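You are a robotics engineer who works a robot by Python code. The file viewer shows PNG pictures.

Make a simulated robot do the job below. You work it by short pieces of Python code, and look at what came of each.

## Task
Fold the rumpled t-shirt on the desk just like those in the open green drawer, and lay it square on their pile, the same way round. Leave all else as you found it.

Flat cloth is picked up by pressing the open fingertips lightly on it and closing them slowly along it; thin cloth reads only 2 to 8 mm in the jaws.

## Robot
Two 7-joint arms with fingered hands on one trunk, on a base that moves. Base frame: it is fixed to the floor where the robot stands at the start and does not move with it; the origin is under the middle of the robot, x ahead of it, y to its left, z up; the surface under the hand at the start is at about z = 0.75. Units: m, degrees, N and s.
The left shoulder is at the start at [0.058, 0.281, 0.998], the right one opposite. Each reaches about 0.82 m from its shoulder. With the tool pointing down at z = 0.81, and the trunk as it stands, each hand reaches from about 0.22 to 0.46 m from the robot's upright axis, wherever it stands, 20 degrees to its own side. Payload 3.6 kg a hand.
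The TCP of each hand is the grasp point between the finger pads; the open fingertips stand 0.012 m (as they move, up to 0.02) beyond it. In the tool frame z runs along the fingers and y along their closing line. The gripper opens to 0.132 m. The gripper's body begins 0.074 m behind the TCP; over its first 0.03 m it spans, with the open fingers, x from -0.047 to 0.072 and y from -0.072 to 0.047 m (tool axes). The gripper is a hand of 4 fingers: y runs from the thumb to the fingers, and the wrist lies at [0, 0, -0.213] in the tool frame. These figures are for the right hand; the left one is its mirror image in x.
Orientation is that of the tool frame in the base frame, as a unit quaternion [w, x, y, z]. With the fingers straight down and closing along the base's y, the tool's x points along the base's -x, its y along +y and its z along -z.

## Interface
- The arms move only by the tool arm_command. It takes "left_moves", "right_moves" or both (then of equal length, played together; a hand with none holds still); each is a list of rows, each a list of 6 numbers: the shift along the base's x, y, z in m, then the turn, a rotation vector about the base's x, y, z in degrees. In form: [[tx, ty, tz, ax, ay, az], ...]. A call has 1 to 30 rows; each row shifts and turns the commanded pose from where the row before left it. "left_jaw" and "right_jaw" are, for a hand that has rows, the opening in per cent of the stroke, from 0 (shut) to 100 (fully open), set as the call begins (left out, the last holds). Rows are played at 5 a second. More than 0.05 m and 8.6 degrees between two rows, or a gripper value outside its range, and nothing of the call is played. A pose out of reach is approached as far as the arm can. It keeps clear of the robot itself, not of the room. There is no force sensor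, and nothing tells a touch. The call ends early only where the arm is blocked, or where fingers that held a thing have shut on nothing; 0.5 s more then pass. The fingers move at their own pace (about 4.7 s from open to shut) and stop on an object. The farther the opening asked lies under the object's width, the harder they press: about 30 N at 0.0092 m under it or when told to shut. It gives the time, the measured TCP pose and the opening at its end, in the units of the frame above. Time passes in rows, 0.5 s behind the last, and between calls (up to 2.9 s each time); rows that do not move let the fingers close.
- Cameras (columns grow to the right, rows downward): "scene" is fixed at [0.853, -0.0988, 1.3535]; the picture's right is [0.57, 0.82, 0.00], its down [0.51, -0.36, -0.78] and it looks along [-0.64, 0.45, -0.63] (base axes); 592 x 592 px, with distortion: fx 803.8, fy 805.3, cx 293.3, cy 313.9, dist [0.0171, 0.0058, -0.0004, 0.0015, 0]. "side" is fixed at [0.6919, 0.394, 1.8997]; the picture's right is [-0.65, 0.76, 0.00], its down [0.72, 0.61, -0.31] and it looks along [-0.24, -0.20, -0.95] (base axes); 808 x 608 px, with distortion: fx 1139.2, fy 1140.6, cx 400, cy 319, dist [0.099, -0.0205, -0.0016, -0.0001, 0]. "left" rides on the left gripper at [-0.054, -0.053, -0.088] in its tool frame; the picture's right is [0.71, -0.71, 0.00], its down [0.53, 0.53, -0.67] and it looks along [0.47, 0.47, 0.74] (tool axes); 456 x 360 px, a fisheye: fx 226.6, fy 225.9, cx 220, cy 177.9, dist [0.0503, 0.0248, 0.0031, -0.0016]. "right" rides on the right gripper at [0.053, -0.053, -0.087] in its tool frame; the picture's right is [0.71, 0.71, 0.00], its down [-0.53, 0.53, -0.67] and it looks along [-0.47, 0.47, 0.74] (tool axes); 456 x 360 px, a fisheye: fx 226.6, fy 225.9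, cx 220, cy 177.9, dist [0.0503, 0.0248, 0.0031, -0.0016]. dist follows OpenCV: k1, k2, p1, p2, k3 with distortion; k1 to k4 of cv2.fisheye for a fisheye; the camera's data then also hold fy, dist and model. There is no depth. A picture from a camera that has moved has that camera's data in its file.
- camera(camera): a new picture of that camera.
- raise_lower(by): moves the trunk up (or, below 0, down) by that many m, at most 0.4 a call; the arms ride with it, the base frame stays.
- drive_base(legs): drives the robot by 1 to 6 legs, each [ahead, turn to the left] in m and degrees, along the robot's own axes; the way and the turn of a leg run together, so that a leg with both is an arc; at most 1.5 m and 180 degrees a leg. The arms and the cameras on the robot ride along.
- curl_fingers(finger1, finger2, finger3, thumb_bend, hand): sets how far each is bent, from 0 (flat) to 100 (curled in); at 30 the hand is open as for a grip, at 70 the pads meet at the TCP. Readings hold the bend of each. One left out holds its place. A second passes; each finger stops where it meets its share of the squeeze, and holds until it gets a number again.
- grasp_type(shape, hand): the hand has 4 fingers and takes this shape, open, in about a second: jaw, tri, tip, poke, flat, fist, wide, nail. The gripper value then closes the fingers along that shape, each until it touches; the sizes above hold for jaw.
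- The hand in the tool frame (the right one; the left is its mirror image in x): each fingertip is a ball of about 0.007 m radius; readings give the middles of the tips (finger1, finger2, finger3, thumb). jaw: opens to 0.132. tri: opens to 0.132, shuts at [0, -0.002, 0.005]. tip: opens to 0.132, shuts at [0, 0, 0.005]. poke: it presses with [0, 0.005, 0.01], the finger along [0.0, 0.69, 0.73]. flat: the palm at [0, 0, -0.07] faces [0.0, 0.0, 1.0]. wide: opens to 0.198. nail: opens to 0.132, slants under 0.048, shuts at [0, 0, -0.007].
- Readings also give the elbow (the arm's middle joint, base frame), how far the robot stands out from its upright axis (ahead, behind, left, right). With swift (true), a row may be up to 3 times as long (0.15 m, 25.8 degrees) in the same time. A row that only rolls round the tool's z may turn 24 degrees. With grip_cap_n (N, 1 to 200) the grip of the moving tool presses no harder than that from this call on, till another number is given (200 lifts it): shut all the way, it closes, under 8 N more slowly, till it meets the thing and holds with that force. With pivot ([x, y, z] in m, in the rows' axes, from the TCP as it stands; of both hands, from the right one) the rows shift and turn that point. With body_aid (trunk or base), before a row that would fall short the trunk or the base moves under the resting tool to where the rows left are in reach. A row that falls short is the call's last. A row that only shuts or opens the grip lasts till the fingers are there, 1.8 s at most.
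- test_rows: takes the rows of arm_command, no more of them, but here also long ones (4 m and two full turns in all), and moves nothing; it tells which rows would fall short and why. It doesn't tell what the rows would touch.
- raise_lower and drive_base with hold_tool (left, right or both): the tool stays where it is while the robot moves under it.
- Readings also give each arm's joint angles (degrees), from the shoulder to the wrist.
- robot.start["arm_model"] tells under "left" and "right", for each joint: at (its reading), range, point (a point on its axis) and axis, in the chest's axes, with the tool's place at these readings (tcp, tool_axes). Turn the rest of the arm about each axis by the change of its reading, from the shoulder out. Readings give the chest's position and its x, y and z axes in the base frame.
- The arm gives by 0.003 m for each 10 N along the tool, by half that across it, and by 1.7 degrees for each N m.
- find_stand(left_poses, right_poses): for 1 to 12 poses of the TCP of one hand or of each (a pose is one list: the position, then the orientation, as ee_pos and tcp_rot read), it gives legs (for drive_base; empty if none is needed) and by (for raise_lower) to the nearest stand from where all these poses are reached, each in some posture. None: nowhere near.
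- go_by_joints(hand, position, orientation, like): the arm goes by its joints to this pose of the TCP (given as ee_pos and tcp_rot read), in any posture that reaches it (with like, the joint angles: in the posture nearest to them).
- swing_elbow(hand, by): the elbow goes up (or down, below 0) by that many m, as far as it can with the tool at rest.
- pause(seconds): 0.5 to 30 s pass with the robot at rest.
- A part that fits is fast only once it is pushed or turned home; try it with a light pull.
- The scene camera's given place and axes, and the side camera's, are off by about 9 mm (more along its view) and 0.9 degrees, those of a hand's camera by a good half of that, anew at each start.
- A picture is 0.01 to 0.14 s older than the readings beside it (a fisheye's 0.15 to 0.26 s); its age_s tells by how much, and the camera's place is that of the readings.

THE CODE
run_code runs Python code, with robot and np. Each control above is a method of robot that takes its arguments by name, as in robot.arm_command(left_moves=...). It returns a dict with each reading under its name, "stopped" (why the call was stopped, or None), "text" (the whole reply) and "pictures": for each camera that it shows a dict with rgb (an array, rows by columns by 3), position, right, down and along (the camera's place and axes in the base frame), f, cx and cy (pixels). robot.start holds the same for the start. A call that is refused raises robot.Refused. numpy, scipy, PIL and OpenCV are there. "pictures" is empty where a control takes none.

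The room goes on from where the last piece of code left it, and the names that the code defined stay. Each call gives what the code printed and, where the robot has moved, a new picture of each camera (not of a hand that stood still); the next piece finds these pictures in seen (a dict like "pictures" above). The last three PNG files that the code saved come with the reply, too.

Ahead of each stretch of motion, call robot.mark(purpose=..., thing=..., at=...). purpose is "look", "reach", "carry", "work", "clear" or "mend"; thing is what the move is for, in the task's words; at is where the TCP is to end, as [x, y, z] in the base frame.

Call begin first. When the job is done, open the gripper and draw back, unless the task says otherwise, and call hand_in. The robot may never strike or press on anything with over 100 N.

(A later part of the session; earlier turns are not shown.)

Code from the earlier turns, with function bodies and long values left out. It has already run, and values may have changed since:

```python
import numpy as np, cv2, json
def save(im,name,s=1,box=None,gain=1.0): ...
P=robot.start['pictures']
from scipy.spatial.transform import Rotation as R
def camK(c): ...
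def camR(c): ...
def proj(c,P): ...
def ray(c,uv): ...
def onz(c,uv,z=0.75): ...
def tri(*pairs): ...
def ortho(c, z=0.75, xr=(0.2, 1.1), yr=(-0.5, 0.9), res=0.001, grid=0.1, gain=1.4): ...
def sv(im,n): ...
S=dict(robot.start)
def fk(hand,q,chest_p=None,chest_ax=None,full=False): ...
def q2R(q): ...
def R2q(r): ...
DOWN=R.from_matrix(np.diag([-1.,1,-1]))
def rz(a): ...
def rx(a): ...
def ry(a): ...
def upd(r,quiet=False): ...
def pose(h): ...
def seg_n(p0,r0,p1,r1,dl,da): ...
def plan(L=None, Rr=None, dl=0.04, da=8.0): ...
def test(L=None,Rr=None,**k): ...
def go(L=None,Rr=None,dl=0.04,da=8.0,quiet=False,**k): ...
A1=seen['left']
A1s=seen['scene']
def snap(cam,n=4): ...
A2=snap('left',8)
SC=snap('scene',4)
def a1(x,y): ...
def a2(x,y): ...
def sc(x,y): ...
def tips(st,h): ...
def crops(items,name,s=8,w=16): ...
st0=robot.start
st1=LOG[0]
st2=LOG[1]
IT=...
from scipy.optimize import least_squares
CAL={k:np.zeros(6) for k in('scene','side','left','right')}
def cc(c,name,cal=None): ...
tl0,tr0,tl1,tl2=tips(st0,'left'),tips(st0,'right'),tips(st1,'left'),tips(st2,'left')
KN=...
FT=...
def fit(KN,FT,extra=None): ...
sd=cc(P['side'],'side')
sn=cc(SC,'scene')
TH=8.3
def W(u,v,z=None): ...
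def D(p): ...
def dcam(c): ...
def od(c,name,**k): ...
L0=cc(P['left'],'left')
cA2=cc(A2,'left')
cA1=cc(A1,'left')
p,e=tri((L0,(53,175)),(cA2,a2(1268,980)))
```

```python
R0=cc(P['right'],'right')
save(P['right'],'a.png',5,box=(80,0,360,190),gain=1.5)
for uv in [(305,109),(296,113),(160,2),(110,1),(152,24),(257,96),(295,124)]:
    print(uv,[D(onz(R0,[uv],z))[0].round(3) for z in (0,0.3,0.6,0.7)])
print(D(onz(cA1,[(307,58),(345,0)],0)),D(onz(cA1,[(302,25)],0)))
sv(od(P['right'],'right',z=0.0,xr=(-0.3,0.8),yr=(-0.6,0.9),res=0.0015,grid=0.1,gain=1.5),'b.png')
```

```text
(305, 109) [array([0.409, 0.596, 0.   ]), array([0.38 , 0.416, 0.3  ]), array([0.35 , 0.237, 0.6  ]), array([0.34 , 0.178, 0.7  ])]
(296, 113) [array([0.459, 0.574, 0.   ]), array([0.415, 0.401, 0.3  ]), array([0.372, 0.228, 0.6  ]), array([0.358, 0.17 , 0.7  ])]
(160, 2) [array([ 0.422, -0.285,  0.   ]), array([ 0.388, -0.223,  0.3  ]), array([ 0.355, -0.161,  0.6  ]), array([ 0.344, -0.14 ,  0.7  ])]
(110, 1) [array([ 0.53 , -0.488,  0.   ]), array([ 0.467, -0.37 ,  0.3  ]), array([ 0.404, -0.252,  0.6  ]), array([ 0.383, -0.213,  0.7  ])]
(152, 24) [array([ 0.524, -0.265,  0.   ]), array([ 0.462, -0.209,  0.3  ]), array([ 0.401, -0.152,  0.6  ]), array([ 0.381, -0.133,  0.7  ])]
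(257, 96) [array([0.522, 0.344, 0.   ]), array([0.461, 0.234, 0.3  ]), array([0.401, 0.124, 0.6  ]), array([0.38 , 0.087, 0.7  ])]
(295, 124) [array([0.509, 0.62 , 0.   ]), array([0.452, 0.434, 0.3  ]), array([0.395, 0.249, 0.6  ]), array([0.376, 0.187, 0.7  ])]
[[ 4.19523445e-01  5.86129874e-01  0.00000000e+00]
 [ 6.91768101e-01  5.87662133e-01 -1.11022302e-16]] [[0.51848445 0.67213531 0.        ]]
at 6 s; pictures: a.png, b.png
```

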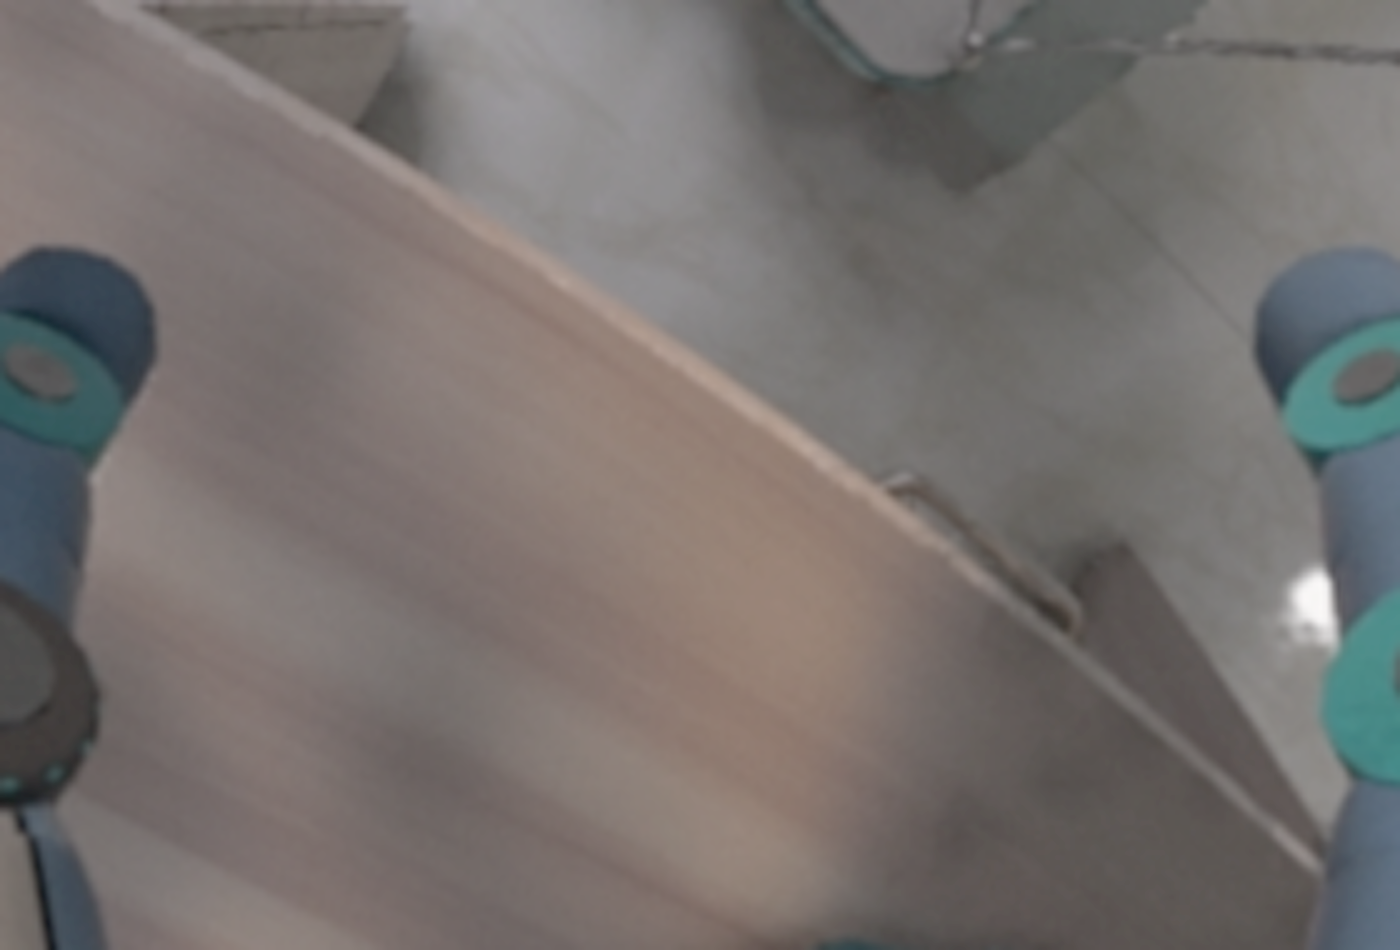

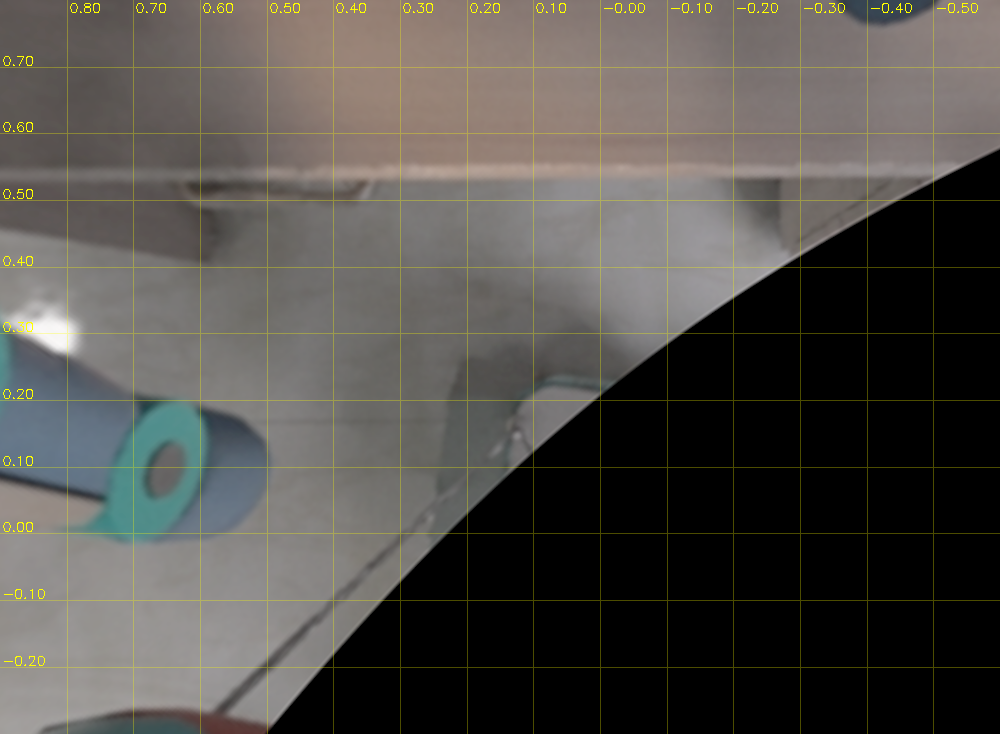

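```python
w=([0.40,0.25,1.0],rz(165)*DOWN)
wm=([0.27,0.62,0.97],rx(15)*rz(150)*DOWN)
t=test([wm,w])
if t.startswith('every'):
    robot.mark(purpose='reach',thing='rumpled t-shirt',at=[0.41,0.50,1.0])
    go([wm,w],dl=0.048)
    r=upd(robot.drive_base(legs=[[0,78],[0.205,0],[0,-69.7]]));print(r['text'])
```

```text
every row is in reach
left fingertips at the last pose, as now bent (base frame): [[0.33, 0.269, 0.995], [0.382, 0.179, 0.995], [0.471, 0.231, 0.995], [0.42, 0.32, 0.995]]
t 9.5 stopped: None
  left [0.4009, 0.2496, 1.0] [-0.002, 0.991, -0.13, -0.001] w 0.1319 q [106.4, 73.7, -63.7, 110.9, -62.6, 104.4, 140.9]
  right [0.354, 0.0347, 1.0115] [0.0, -0.001, 1.0, 0.001] w 0.1319 q [123.4, 27.9, -67.6, 89.2, 118.2, -97.8, 2.2]
t 17.9 stopped: None
  left [0.4052, 0.5069, 0.9991] [-0.002, 0.998, -0.064, -0.001] w 0.1319 q [106.0, 73.9, -63.3, 111.1, -62.7, 104.4, 140.8]
  right [0.3885, 0.2868, 1.0115] [0.0, -0.068, 0.998, 0.001] w 0.1319 q [123.3, 27.8, -67.6, 89.2, 118.1, -97.9, 2.2]
time_s: 17.9
left_ee_pos: [0.4052, 0.5069, 0.9991]
left_tcp_rot: [-0.002, 0.998, -0.064, -0.001]
left_gripper_width: 0.1319
left_shape: jaw
left_bend: [30.0, 30.0, 30.0, 30.0]
left_fingertips: [[-0.073, -0.0001, 0.0052], [-0.0004, 0.0722, 0.0045], [0.0731, -0.0004, 0.005], [-0.0001, -0.073, 0.0057]]
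left_joint angles: [106.0, 73.9, -63.3, 111.1, -62.7, 104.4, 140.8]
left_elbow: [0.236, 0.7261, 1.1301]
right_ee_pos: [0.3885, 0.2868, 1.0115]
right_tcp_rot: [0.0, -0.068, 0.998, 0.001]
right_gripper_width: 0.1319
right_shape: jaw
right_bend: [30.0, 30.0, 30.0, 30.0]
right_fingertips: [[0.072, 0.0005, 0.0045], [-0.0002, 0.072, 0.0052], [-0.072, 0.0, 0.0058], [0.0, -0.0724, 0.0054]]
right_joint angles: [123.3, 27.8, -67.6, 89.2, 118.1, -97.9, 2.2]
right_elbow: [0.411, 0.0032, 1.1721]
trunk travel left (down, up): [-0.272, 0.403]
robot x, y, heading: [0.0392, 0.2053, 7.9]
stands out: [0.48, 0.26, 0.55, 0.34]
chest position: [0.0675, 0.2081, 0.9953]
chest axes: [[0.9839, 0.1342, -0.1183], [-0.1351, 0.9908, -0.0001], [0.1172, 0.0161, 0.993]]
at 18 s; pictures: scene, right, left, side
```

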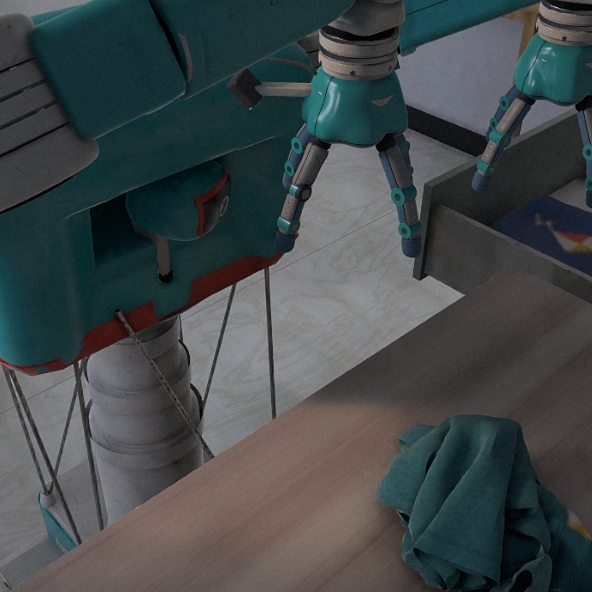

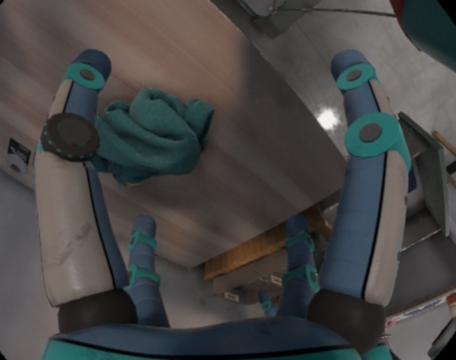

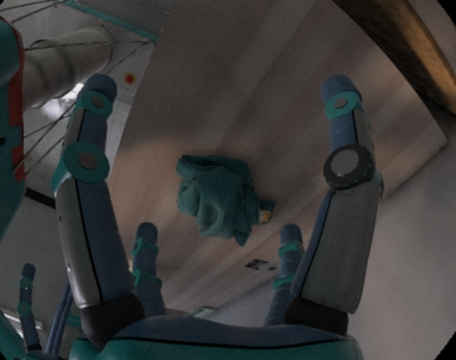

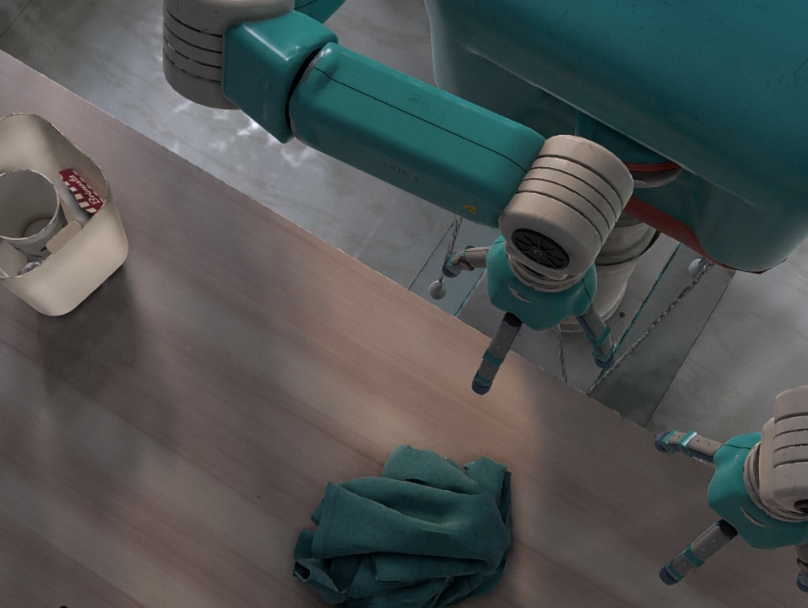

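```python
B={k:snap(k,6) for k in('scene','side','left','right')};stB=dict(S)
crops([(cc(B[n],n),p) for n in('scene','side') for h in('left','right') for p in tips(S,h)],'c.png',s=5,w=20)
def enh(c,box,s,name=None,lo=0.5,hi=99.7,g=1.3):
    a=c['rgb'][box[1]:box[3],box[0]:box[2]].astype(np.float32)
    a=cv2.resize(a,None,fx=s,fy=s,interpolation=cv2.INTER_CUBIC)
    m=(a[...,1]>a[...,0]*1.25)
    v=a[...,1][m] if m.sum()>500 else a[...,1].ravel()
    top=np.percentile(v,hi)*1.15
    a=(255*np.clip(a/top,0,1)**(1/g)).astype(np.uint8)
    if name: sv(a,name)
    return a
enh(B['scene'],(365,400,592,592),5,'a.png')
sv(np.hstack([enh(B['left'],(165,140,290,255),6),enh(B['right'],(90,80,215,195),6)]),'b.png')
```

```text
at 18 s; pictures: c.png, a.png, b.png
```

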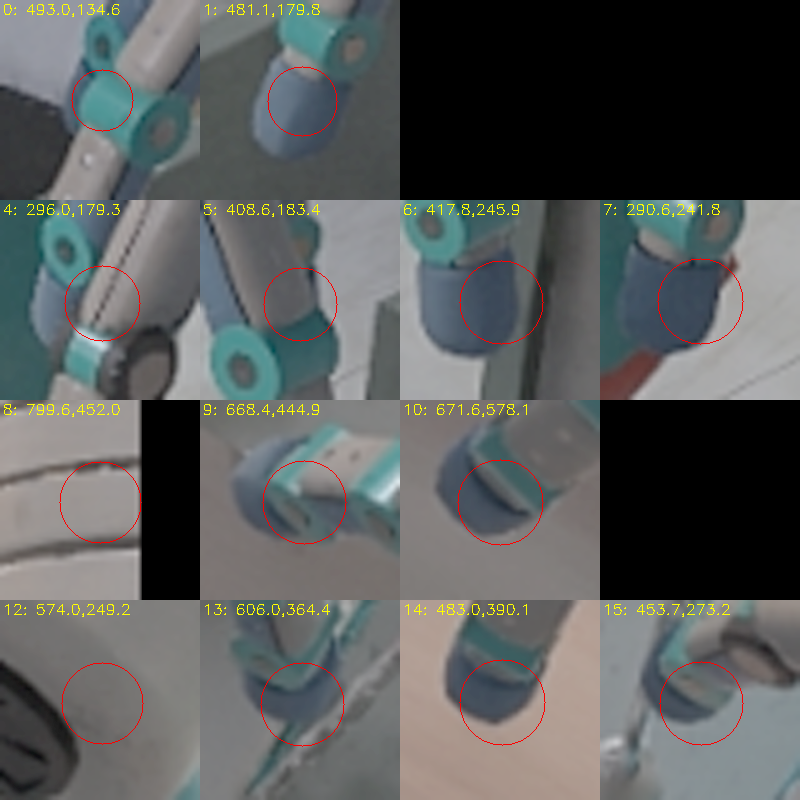

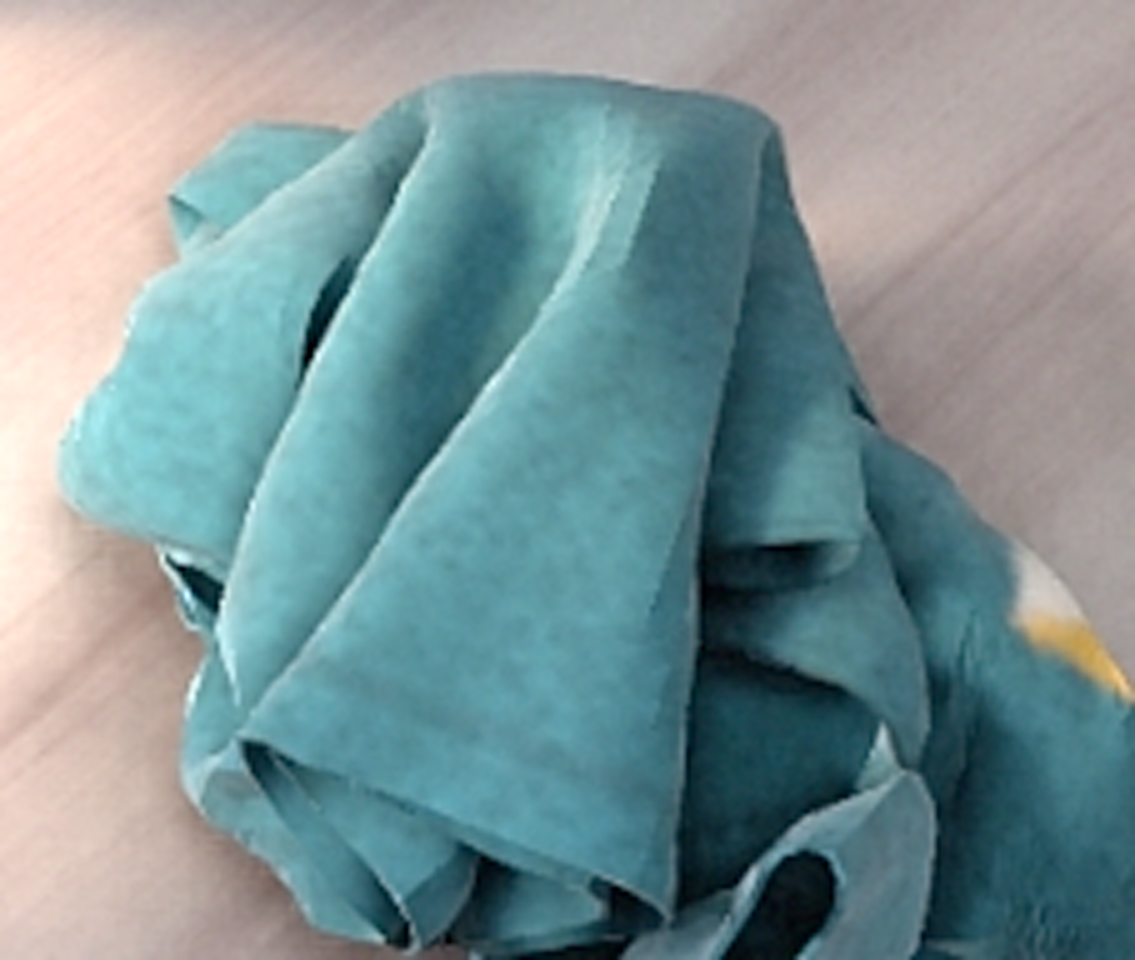

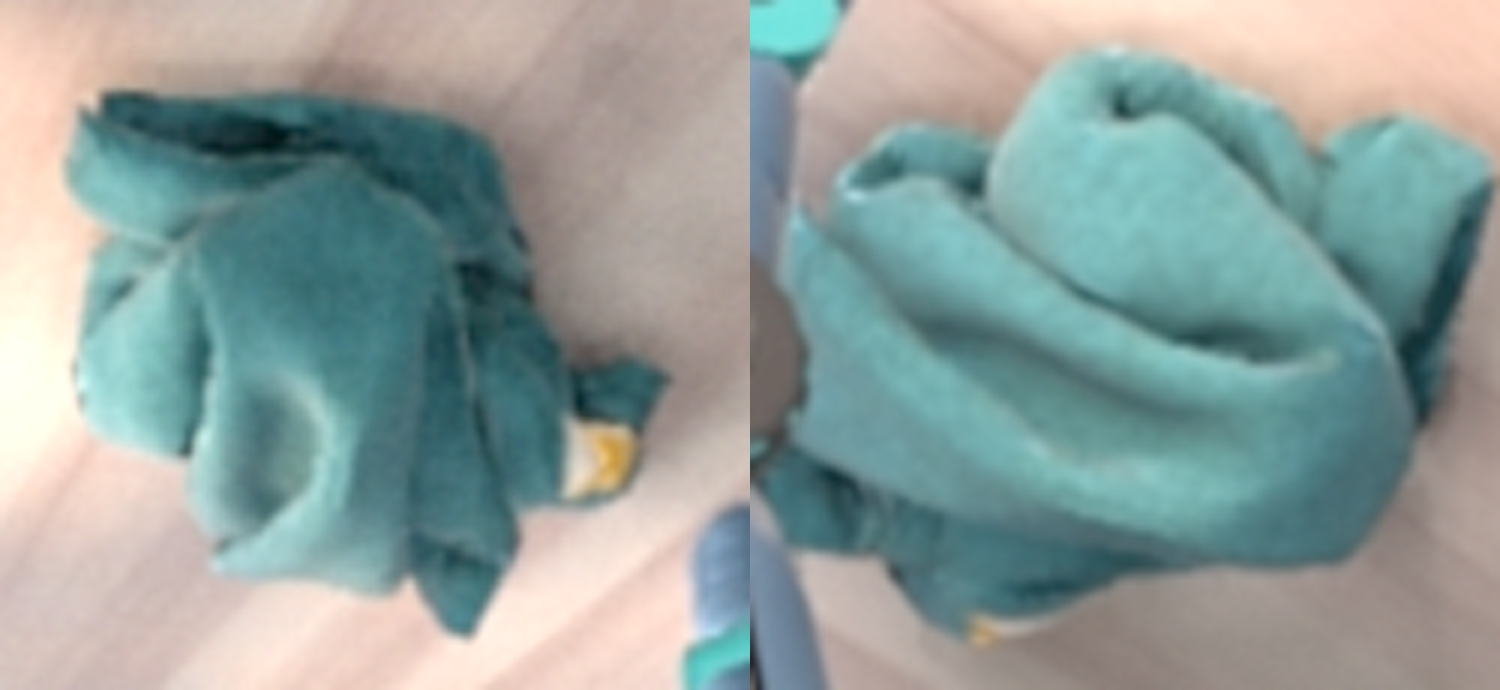

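```python
def Z(box0,s,x,y): return (box0[0]+(x+.5)/s-.5,box0[1]+(y+.5)/s-.5)
KN+=[('scene',B['scene'],tips(stB,'left')[1],(480,182.5),3),('scene',B['scene'],tips(stB,'right')[2],(411,247.5),3),('scene',B['scene'],tips(stB,'right')[3],(284.5,243.5),3),
('side',B['side'],tips(stB,'left')[1],(663,443),3),('side',B['side'],tips(stB,'left')[2],(667.5,575.5),3),('side',B['side'],tips(stB,'right')[1],(603.5,360),3),('side',B['side'],tips(stB,'right')[2],(480.7,385.5),3),('side',B['side'],tips(stB,'right')[3],(450.7,268.5),3)]
FT+=[[('scene',B['scene'],Z((365,400),5,243,738)),('side',B['side'],Z((270,420),4,238,250)),('left',B['left'],Z((165,140),6,213,570)),('right',B['right'],Z((90,80),6,798-750,203))]]
s=fit(KN,FT)
cs={k:cc(B[k],k) for k in B}
for n,a,b in [('A',(243,738),(238,250)),('B',(668,922),(175,545)),('C',(860,545),(432,640)),('apexL',(430,100),(880,290)),('apexR',(770,125),(945,480)),('nearpc',(170,197),(850,148)),('tube',(885,730),(300,690)),('ridge mid',(600,200),(690,420))]:
    p,e=tri((cs['scene'],Z((365,400),5,*a)),(cs['side'],Z((270,420),4,*b)));print(n,D(p).round(3),np.round(e,4))
enh(B['side'],(285,435,525,608),5,'a.png')
sv(od(B['left'],'left',z=0.75,xr=(0.3,1.05),yr=(-0.3,0.7),res=0.001,grid=0.1,gain=1.6),'b.png')
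```

```text
scene [ -2.9 -11.3  -1.7] [-0.57 -0.33  0.9 ]
side [3.4 1.  6.8] [-0.2  -0.4   0.59]
left [ 1.8 -3.2 -0.8] [-0.57  0.7   0.31]
right [0.9 3.1 7.6] [-0.49  0.21  0.03]
res [-1.4  0.2 -1.8  0.2 -1.4  0.2 -0.1 -0.4 -0.2 -0.1  0.3  0.3 -0.5  0.2
  0.   0.1 -0.2 -0.   0.7 -0.6  0.9 -0.6 -0.7 -1.  -1.4 -0.6  0.  -0.1
  0.1 -0.  -0.3 -0.1  0.  -0.4  0.4  0.6  0.9  0.2  1.1  0.4 -0.5 -1.4
  0.2  0.7  0.4 -0.3  0.4 -1.3 -0.5  0.2 -0.2 -0.5  1.4  0.   1.4 -0.2
  0.8  0.   0.2 -0.   0.1  1.   0.2  0.8  0.6  1.1  0.  -0.7 -0.6  0.2
  0.2  0.1 -0.1 -1.  -0.7  0.4  0.1  0.3 -0.2 -0.4 -0.3  0.2  0.1  0.2
  0.  -0.4 -0.5  0.2  0.3  0.   0.4 -0.7 -1.1 -0.6 -0.2  0.5 -0.3  2.7
  0.5  1.  -0.6  0.  -0.   0.   0.   0.  -0.1 -0.3  0.1 -0.2  1.6 -1.3
 -0.9 -0.1 -0.5 -1.9 -0.1 -0.7 -0.4  1.1  0.6  0.2  0.6 -0.2 -0.5  0.7
  0.5 -0.9 -0.1 -1.2  1.4  0.6  0.2  0.9  1.1 -1.   0.4  0.1]
[[0.147 0.921 0.655]
 [0.136 0.907 0.654]
 [0.22  0.912 0.656]
 [0.226 0.875 0.658]
 [0.063 0.704 0.753]
 [0.069 0.703 0.579]
 [0.287 0.66  0.75 ]
 [0.575 0.222 0.801]]
A [0.601 0.137 0.8  ] [0. 0.]
B [0.667 0.163 0.797] [0.0007 0.0007]
C [0.655 0.227 0.824] [0.0001 0.0001]
apexL [0.529 0.273 0.803] [0.0026 0.0026]
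apexR [0.57  0.311 0.808] [0.0121 0.0121]
nearpc [0.493 0.247 0.765] [0.0004 0.0004]
tube [0.678 0.207 0.814] [0.002 0.002]
ridge mid [0.582 0.251 0.832] [0.0005 0.0005]
at 18 s; pictures: a.png, b.png
```

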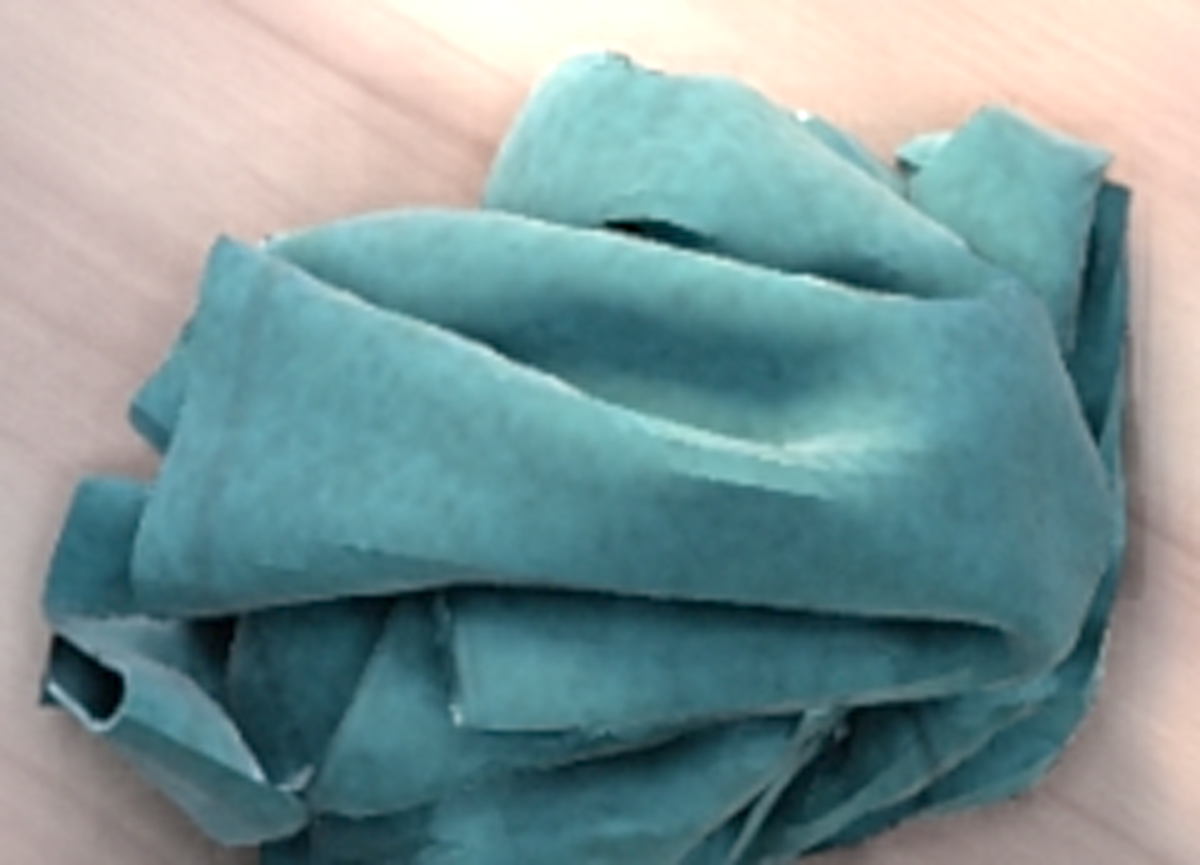

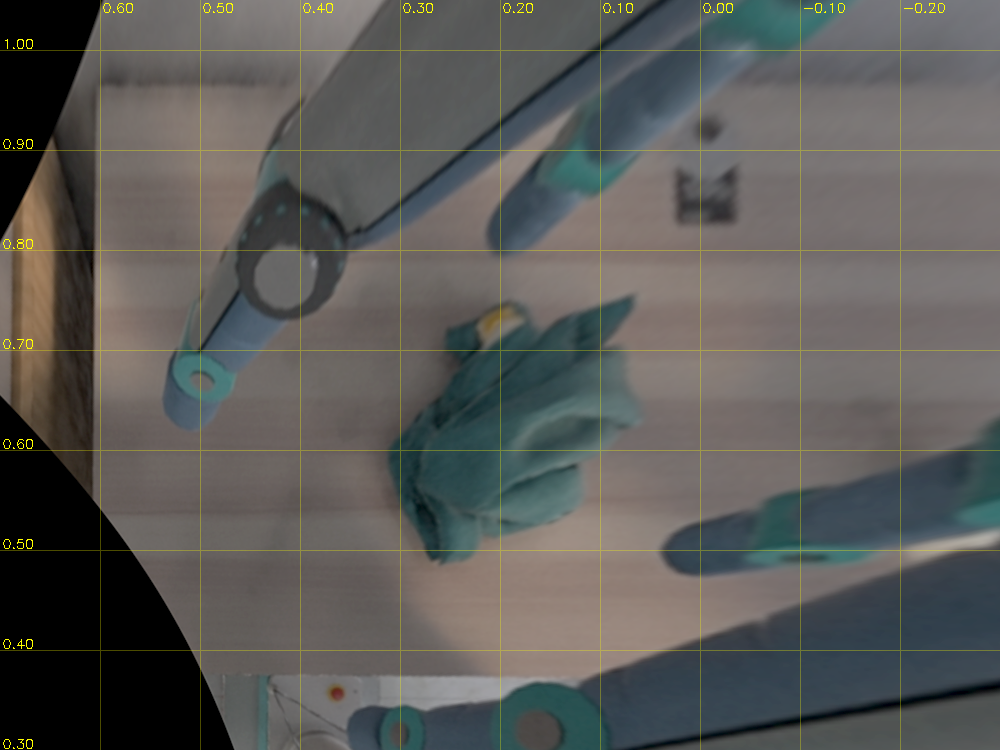

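```python
def ori(yaw,tilt=0,tdir=0):
    # desk frame: yaw of tool about z; fingers lean by tilt toward the heading tdir (0 = +u, 90 = +v)
    ax=rz(tdir).apply([0,-1,0])
    return rz(TH)*R.from_rotvec(ax*np.radians(tilt))*rz(yaw)*DOWN
def pd(h):
    p,r=pose(h);return D(p).round(4)
def show():
    for h in('left','right'): print(h,pd(h),'w',S[h+'_gripper_width'],S[h+'_bend'],D(tips(S,h)).round(3).tolist())
for n,a,b in [('r2 end',(238,700),(268,243)),('r2 mid',(245,510),(430,208)),('r1',(400,510),(480,345))]:
    p,e=tri((cs['scene'],Z((365,400),5,*a)),(cs['side'],Z((285,435),5,*b)));print(n,D(p).round(3),np.round(e,4))
o1=ori(-75,15,105);print(D(o1.apply([0,0,1])),D(o1.apply([0,1,0])))
g1=W(0.606,0.158,0.799)
pre=g1-0.075*o1.apply([0,0,1])
t=test(None,[(pre,o1),(g1,o1)])
if t.startswith('every'):
    robot.mark(purpose='reach',thing='hem corner of the t-shirt',at=list(g1))
    upd(robot.grasp_type(shape='tip',hand='right'))
    go(None,[(pre+[0,0,0.06],o1),(pre,o1)],right_jaw=50);show()
    C={k:snap(k,3) for k in('scene','side','right')}
    save(C['right'],'a.png',2.5,gain=1.5)
```

```text
r2 end [0.596 0.144 0.797] [0.0013 0.0013]
r2 mid [0.575 0.168 0.808] [0.0009 0.0009]
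r1 [0.592 0.19  0.805] [0.0008 0.0008]
[-0.0669873   0.25       -0.96592583] [0.96592583 0.25881905 0.        ]
every row is in reach
right fingertips at the last pose, as now bent (base frame): [[0.548, 0.309, 0.814], [0.641, 0.273, 0.796], [0.603, 0.181, 0.777], [0.508, 0.216, 0.796]]
t 18.8 stopped: None
  left [0.4051, 0.5067, 0.9991] [-0.002, 0.998, -0.064, -0.001] w 0.1319 q [106.0, 73.8, -63.4, 111.1, -62.7, 104.4, 140.8]
  right [0.3885, 0.2867, 1.0115] [0.0, -0.068, 0.998, 0.001] w 0.1319 q [123.3, 27.8, -67.6, 89.2, 118.1, -97.9, 2.2]
t 21.7 stopped: None
  left [0.4051, 0.5069, 0.9988] [-0.002, 0.998, -0.064, -0.001] w 0.1319 q [106.1, 73.9, -63.3, 111.1, -62.7, 104.5, 140.8]
  right [0.5835, 0.2257, 0.8711] [-0.109, 0.545, 0.828, 0.07] w 0.0649 q [104.0, 37.2, -81.1, 72.2, 114.5, -79.3, 39.4]
left [0.474  0.4431 0.9988] w 0.1319 [30.0, 30.0, 30.0, 30.0] [[0.404, 0.463, 0.994], [0.454, 0.374, 0.994], [0.545, 0.424, 0.994], [0.494, 0.513, 0.993]]
right [0.61   0.1391 0.8711] w 0.0649 [6.0, 50.0, 6.0, 50.0] [[0.587, 0.226, 0.903], [0.647, 0.15, 0.866], [0.634, 0.048, 0.854], [0.572, 0.13, 0.867]]
at 22 s; pictures: scene, right, side, a.png
```

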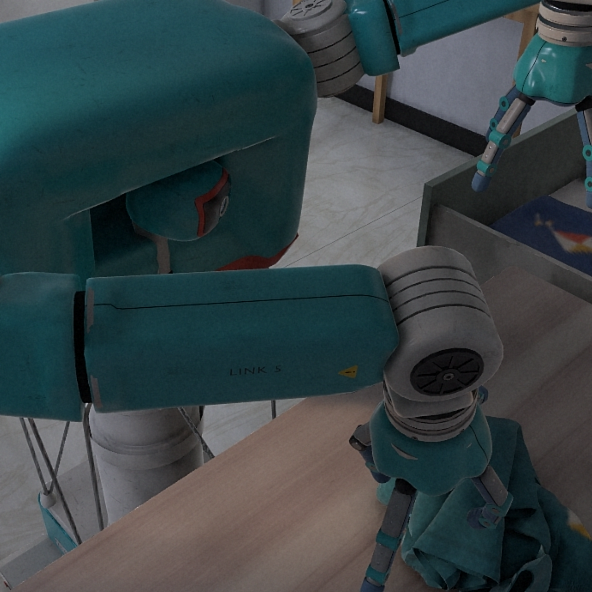

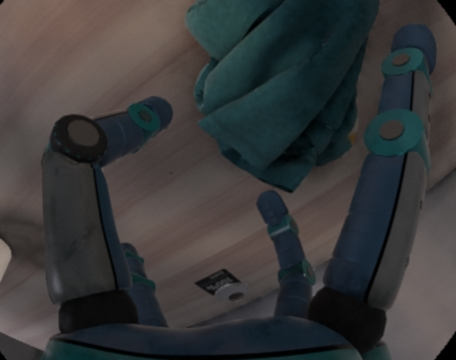

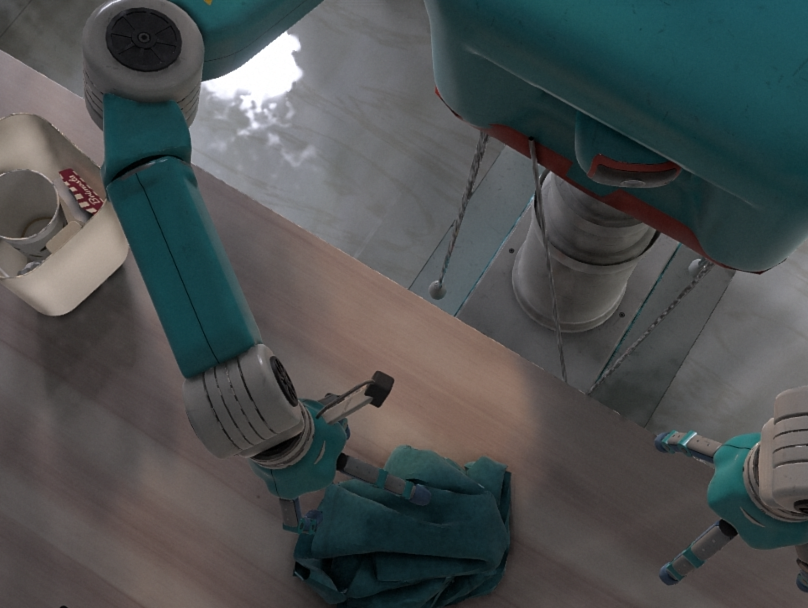

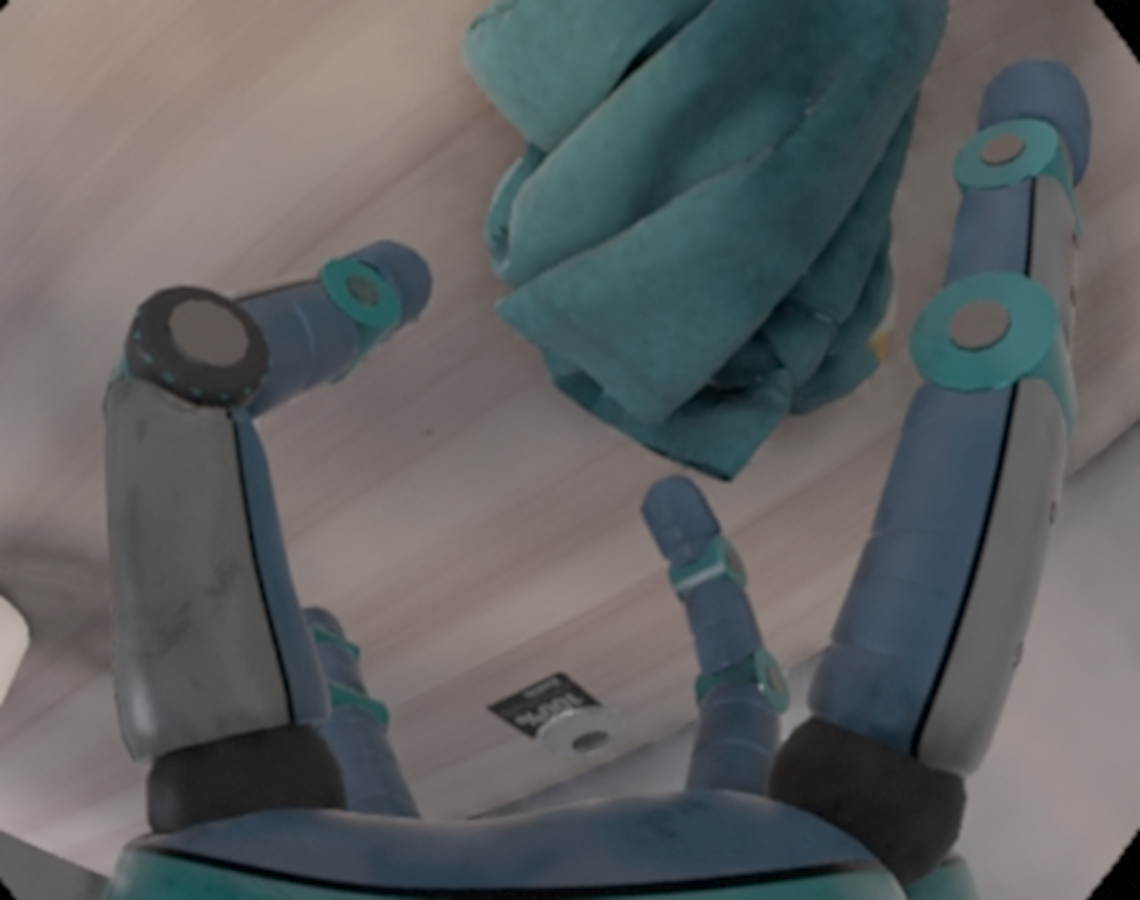

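```python
cr=cc(C['right'],'right')
def r25(x,y): return Z((0,0),2.5,x,y)
print(D(tri((cs['scene'],Z((365,400),5,243,738)),(cs['side'],Z((270,420),4,238,250)),(cr,r25(497,305)))[0]),tri((cs['scene'],Z((365,400),5,243,738)),(cs['side'],Z((270,420),4,238,250)),(cr,r25(497,305)))[1])
print(D(tri((cs['scene'],Z((365,400),5,668,922)),(cs['side'],Z((270,420),4,175,545)),(cr,r25(655,422)))[0]))
a=np.hstack([od(C['right'],'right',z=0.80,xr=(0.5,0.74),yr=(0.08,0.3),res=0.0004,grid=0.02,gain=2),od(B['side'],'side',z=0.80,xr=(0.5,0.74),yr=(0.08,0.3),res=0.0004,grid=0.02,gain=2)])
sv(a,'a.png')
```

```text
[0.60277453 0.13669965 0.80310057] [0.0018233331906802308, 0.0014265437190523775, 0.002392234660946052]
[0.66880484 0.16090556 0.80166097]
at 22 s; pictures: a.png
```

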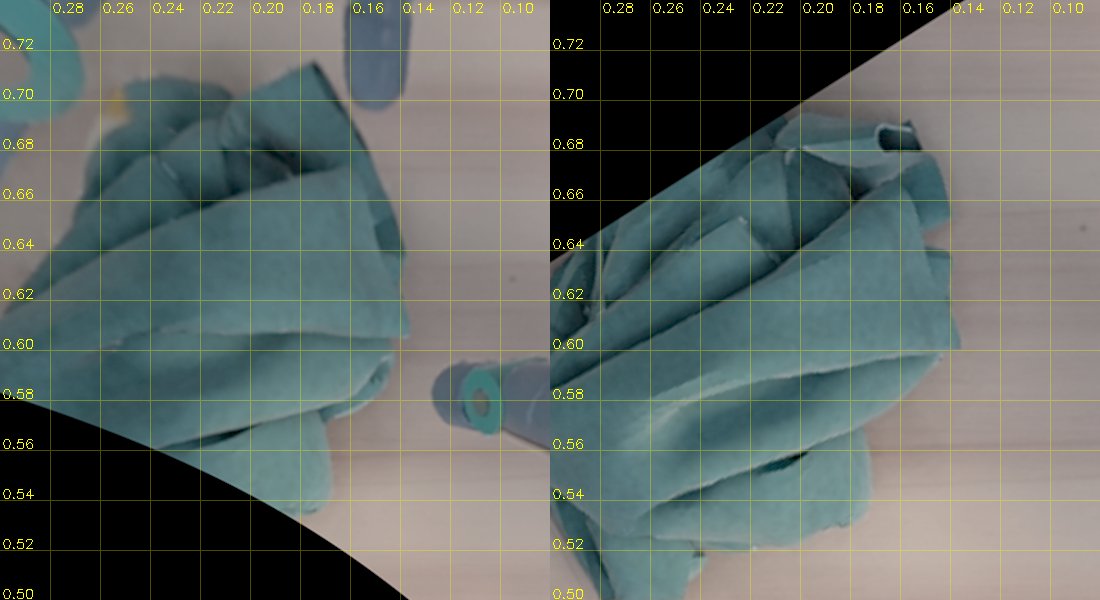

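```python
g1=W(0.613,0.156,0.799)
go(None,[(g1+[0,-0.004,0.025],o1,0.03),(g1,o1,0.0125)],right_jaw=40)
C1=snap('right',2)
Z0=[[0,0,0,0,0,0]]
robot.mark(purpose='work',thing='hem corner of the t-shirt',at=list(g1))
upd(robot.arm_command(right_moves=Z0*2,right_jaw=0));show()
C2=snap('right',2)
sv(np.hstack([enh(C1,(110,20,350,260),3),enh(C2,(110,20,350,260),3)]),'a.png')
```

```text
t 23.7 stopped: None
  left [0.4051, 0.5067, 0.9991] [-0.002, 0.998, -0.064, -0.001] w 0.1319 q [105.8, 73.9, -63.4, 111.2, -62.8, 104.3, 140.8]
  right [0.5838, 0.2432, 0.8011] [-0.108, 0.545, 0.828, 0.074] w 0.0517 q [98.6, 32.6, -84.2, 70.7, 110.7, -72.3, 39.1]
t 26.9 stopped: None
  left [0.4052, 0.5067, 0.9992] [-0.002, 0.998, -0.064, -0.001] w 0.1319 q [105.8, 73.9, -63.4, 111.2, -62.8, 104.3, 140.8]
  right [0.5839, 0.2432, 0.8011] [-0.108, 0.545, 0.828, 0.074] w 0.0 q [98.6, 32.6, -84.2, 70.7, 110.7, -72.3, 39.1]
left [0.4741 0.4429 0.9992] w 0.1319 [30.0, 30.0, 30.0, 30.0] [[0.404, 0.463, 0.994], [0.454, 0.374, 0.994], [0.545, 0.424, 0.994], [0.494, 0.513, 0.994]]
right [0.6129 0.1564 0.8011] w 0.0 [17.0, 66.0, 17.0, 70.0] [[0.591, 0.235, 0.824], [0.619, 0.16, 0.792], [0.634, 0.078, 0.779], [0.607, 0.156, 0.794]]
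at 27 s; pictures: scene, right, side, a.png
```

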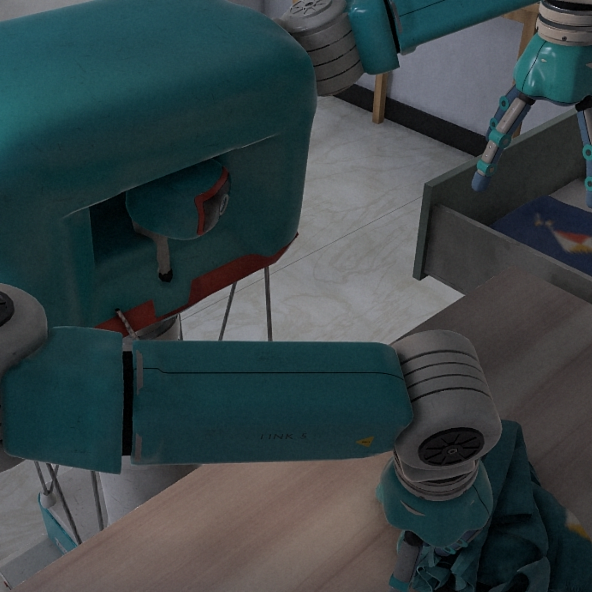

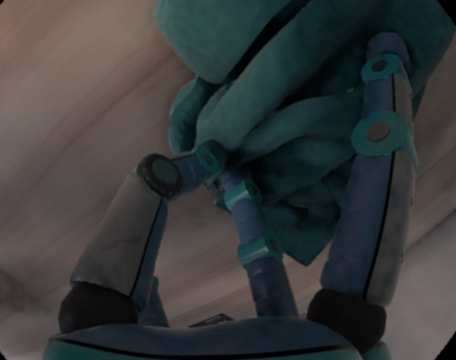

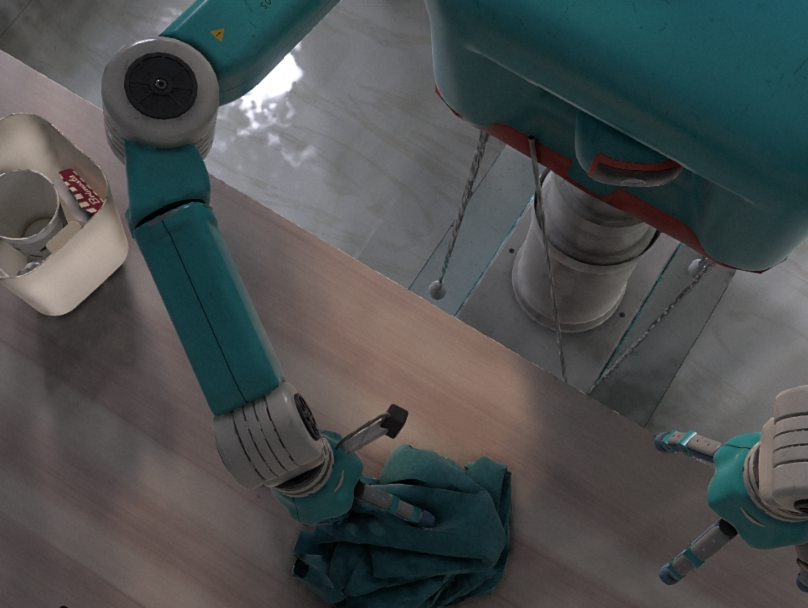

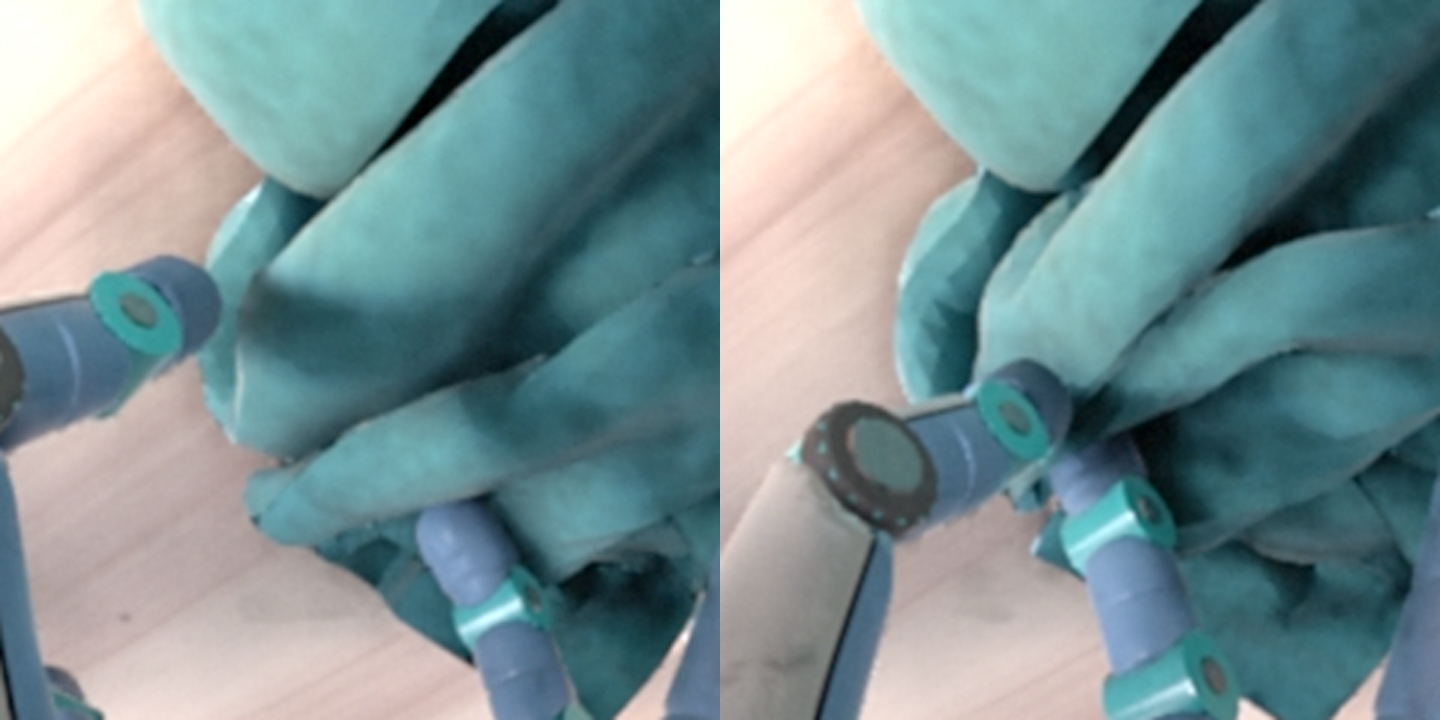

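```python
p=W(0.58,0.13,0.99)
robot.mark(purpose='work',thing='t-shirt: lift to let it unfold',at=list(p))
go(None,[(g1+[0,0,0.03],o1,0.015),(p,o1,0.03)]);show()
E={k:snap(k,2) for k in('scene','side','left','right')}
save(E['left'],'a.png',2.5,gain=1.7)
```

```text
t 29.3 stopped: None
  left [0.4051, 0.5067, 0.9992] [-0.002, 0.998, -0.064, -0.001] w 0.1319 q [106.0, 73.9, -63.4, 111.1, -62.7, 104.4, 140.8]
  right [0.5551, 0.2115, 0.9899] [-0.11, 0.545, 0.828, 0.07] w 0.0 q [113.7, 42.0, -76.1, 73.2, 121.1, -90.2, 42.9]
left [0.474  0.4429 0.9992] w 0.1319 [30.0, 30.0, 30.0, 30.0] [[0.404, 0.463, 0.994], [0.454, 0.374, 0.994], [0.544, 0.424, 0.994], [0.494, 0.513, 0.994]]
right [0.5798 0.1292 0.9899] w 0.0 [28.0, 66.0, 24.0, 70.0] [[0.562, 0.2, 1.005], [0.586, 0.133, 0.98], [0.6, 0.057, 0.967], [0.574, 0.13, 0.983]]
at 30 s; pictures: scene, right, side, a.png
```

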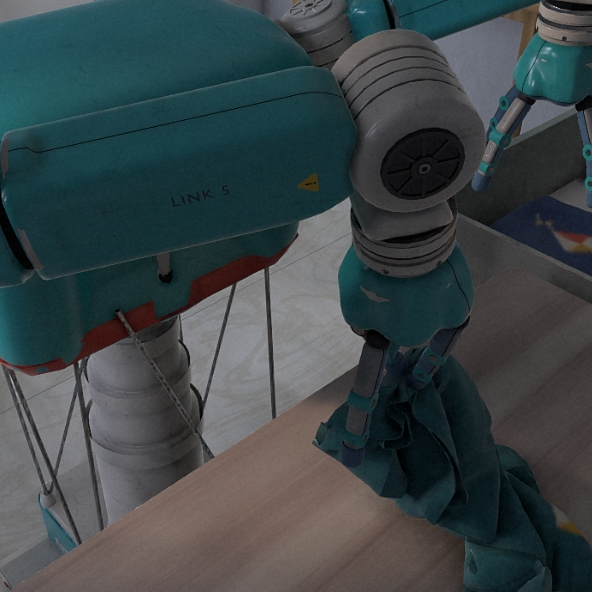

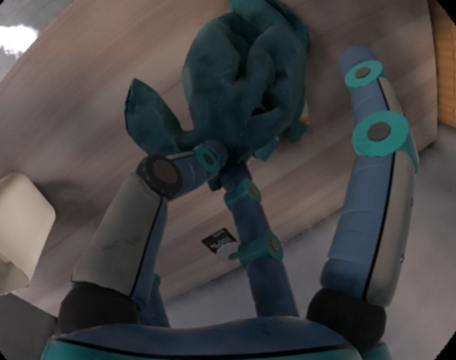

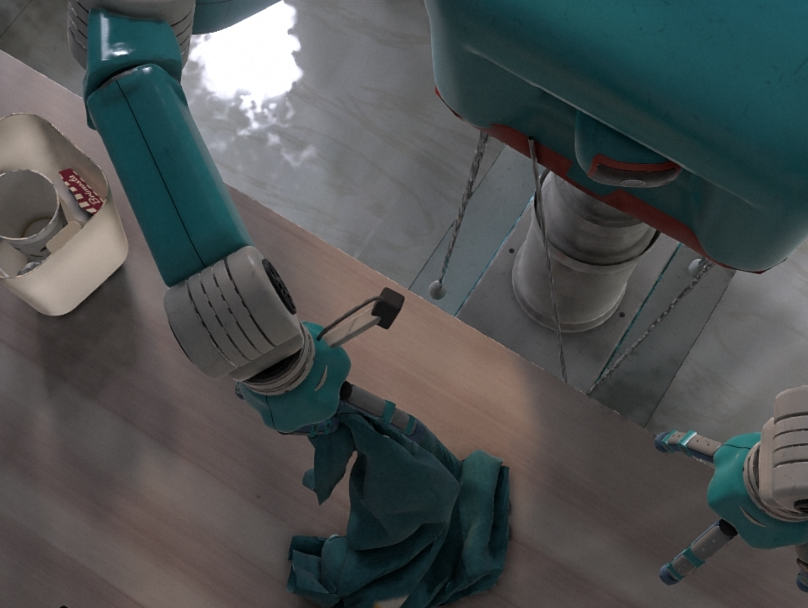

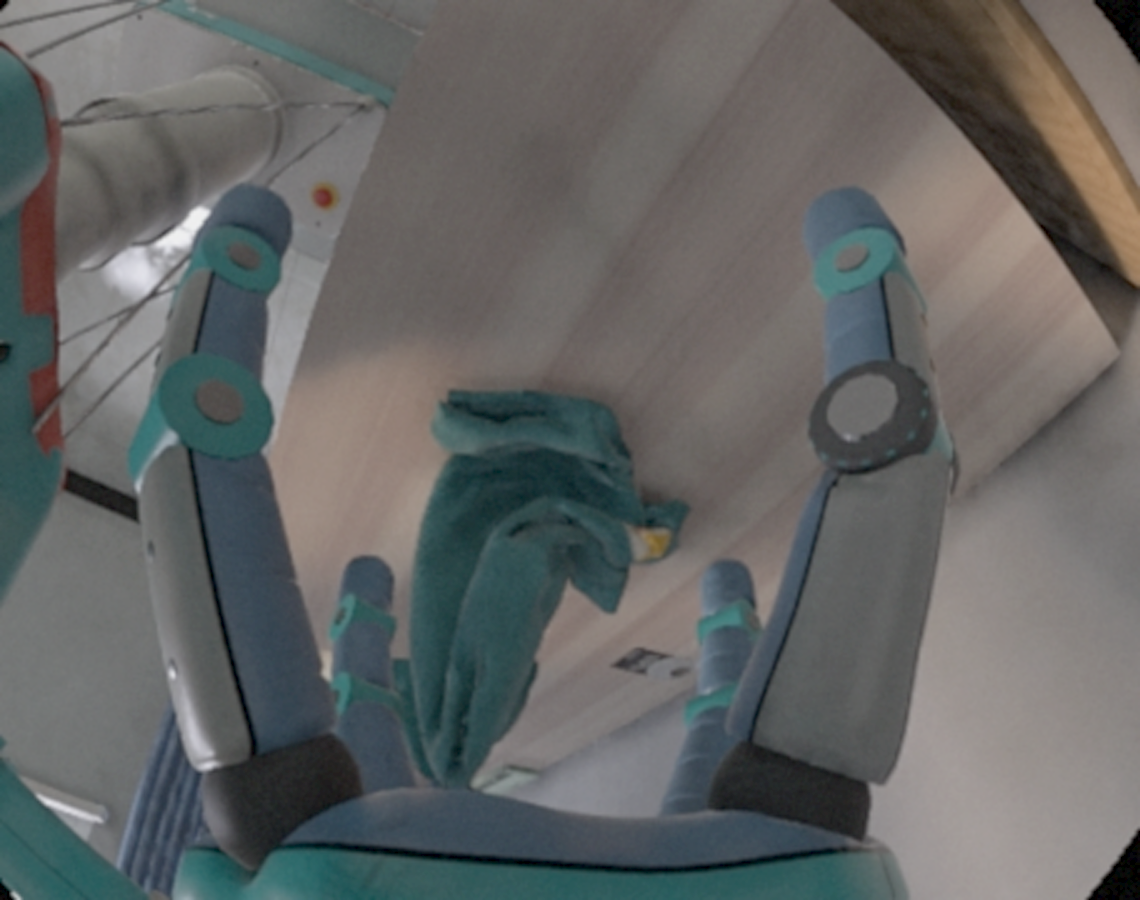

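```python
enh(E['scene'],(300,320,592,592),4,'a.png',g=1.6)
enh(E['side'],(270,380,530,608),4.5,'b.png',g=1.6)
enh(E['right'],(110,0,330,210),5,'c.png',g=1.6)
```

```text
at 30 s; pictures: a.png, b.png, c.png
```

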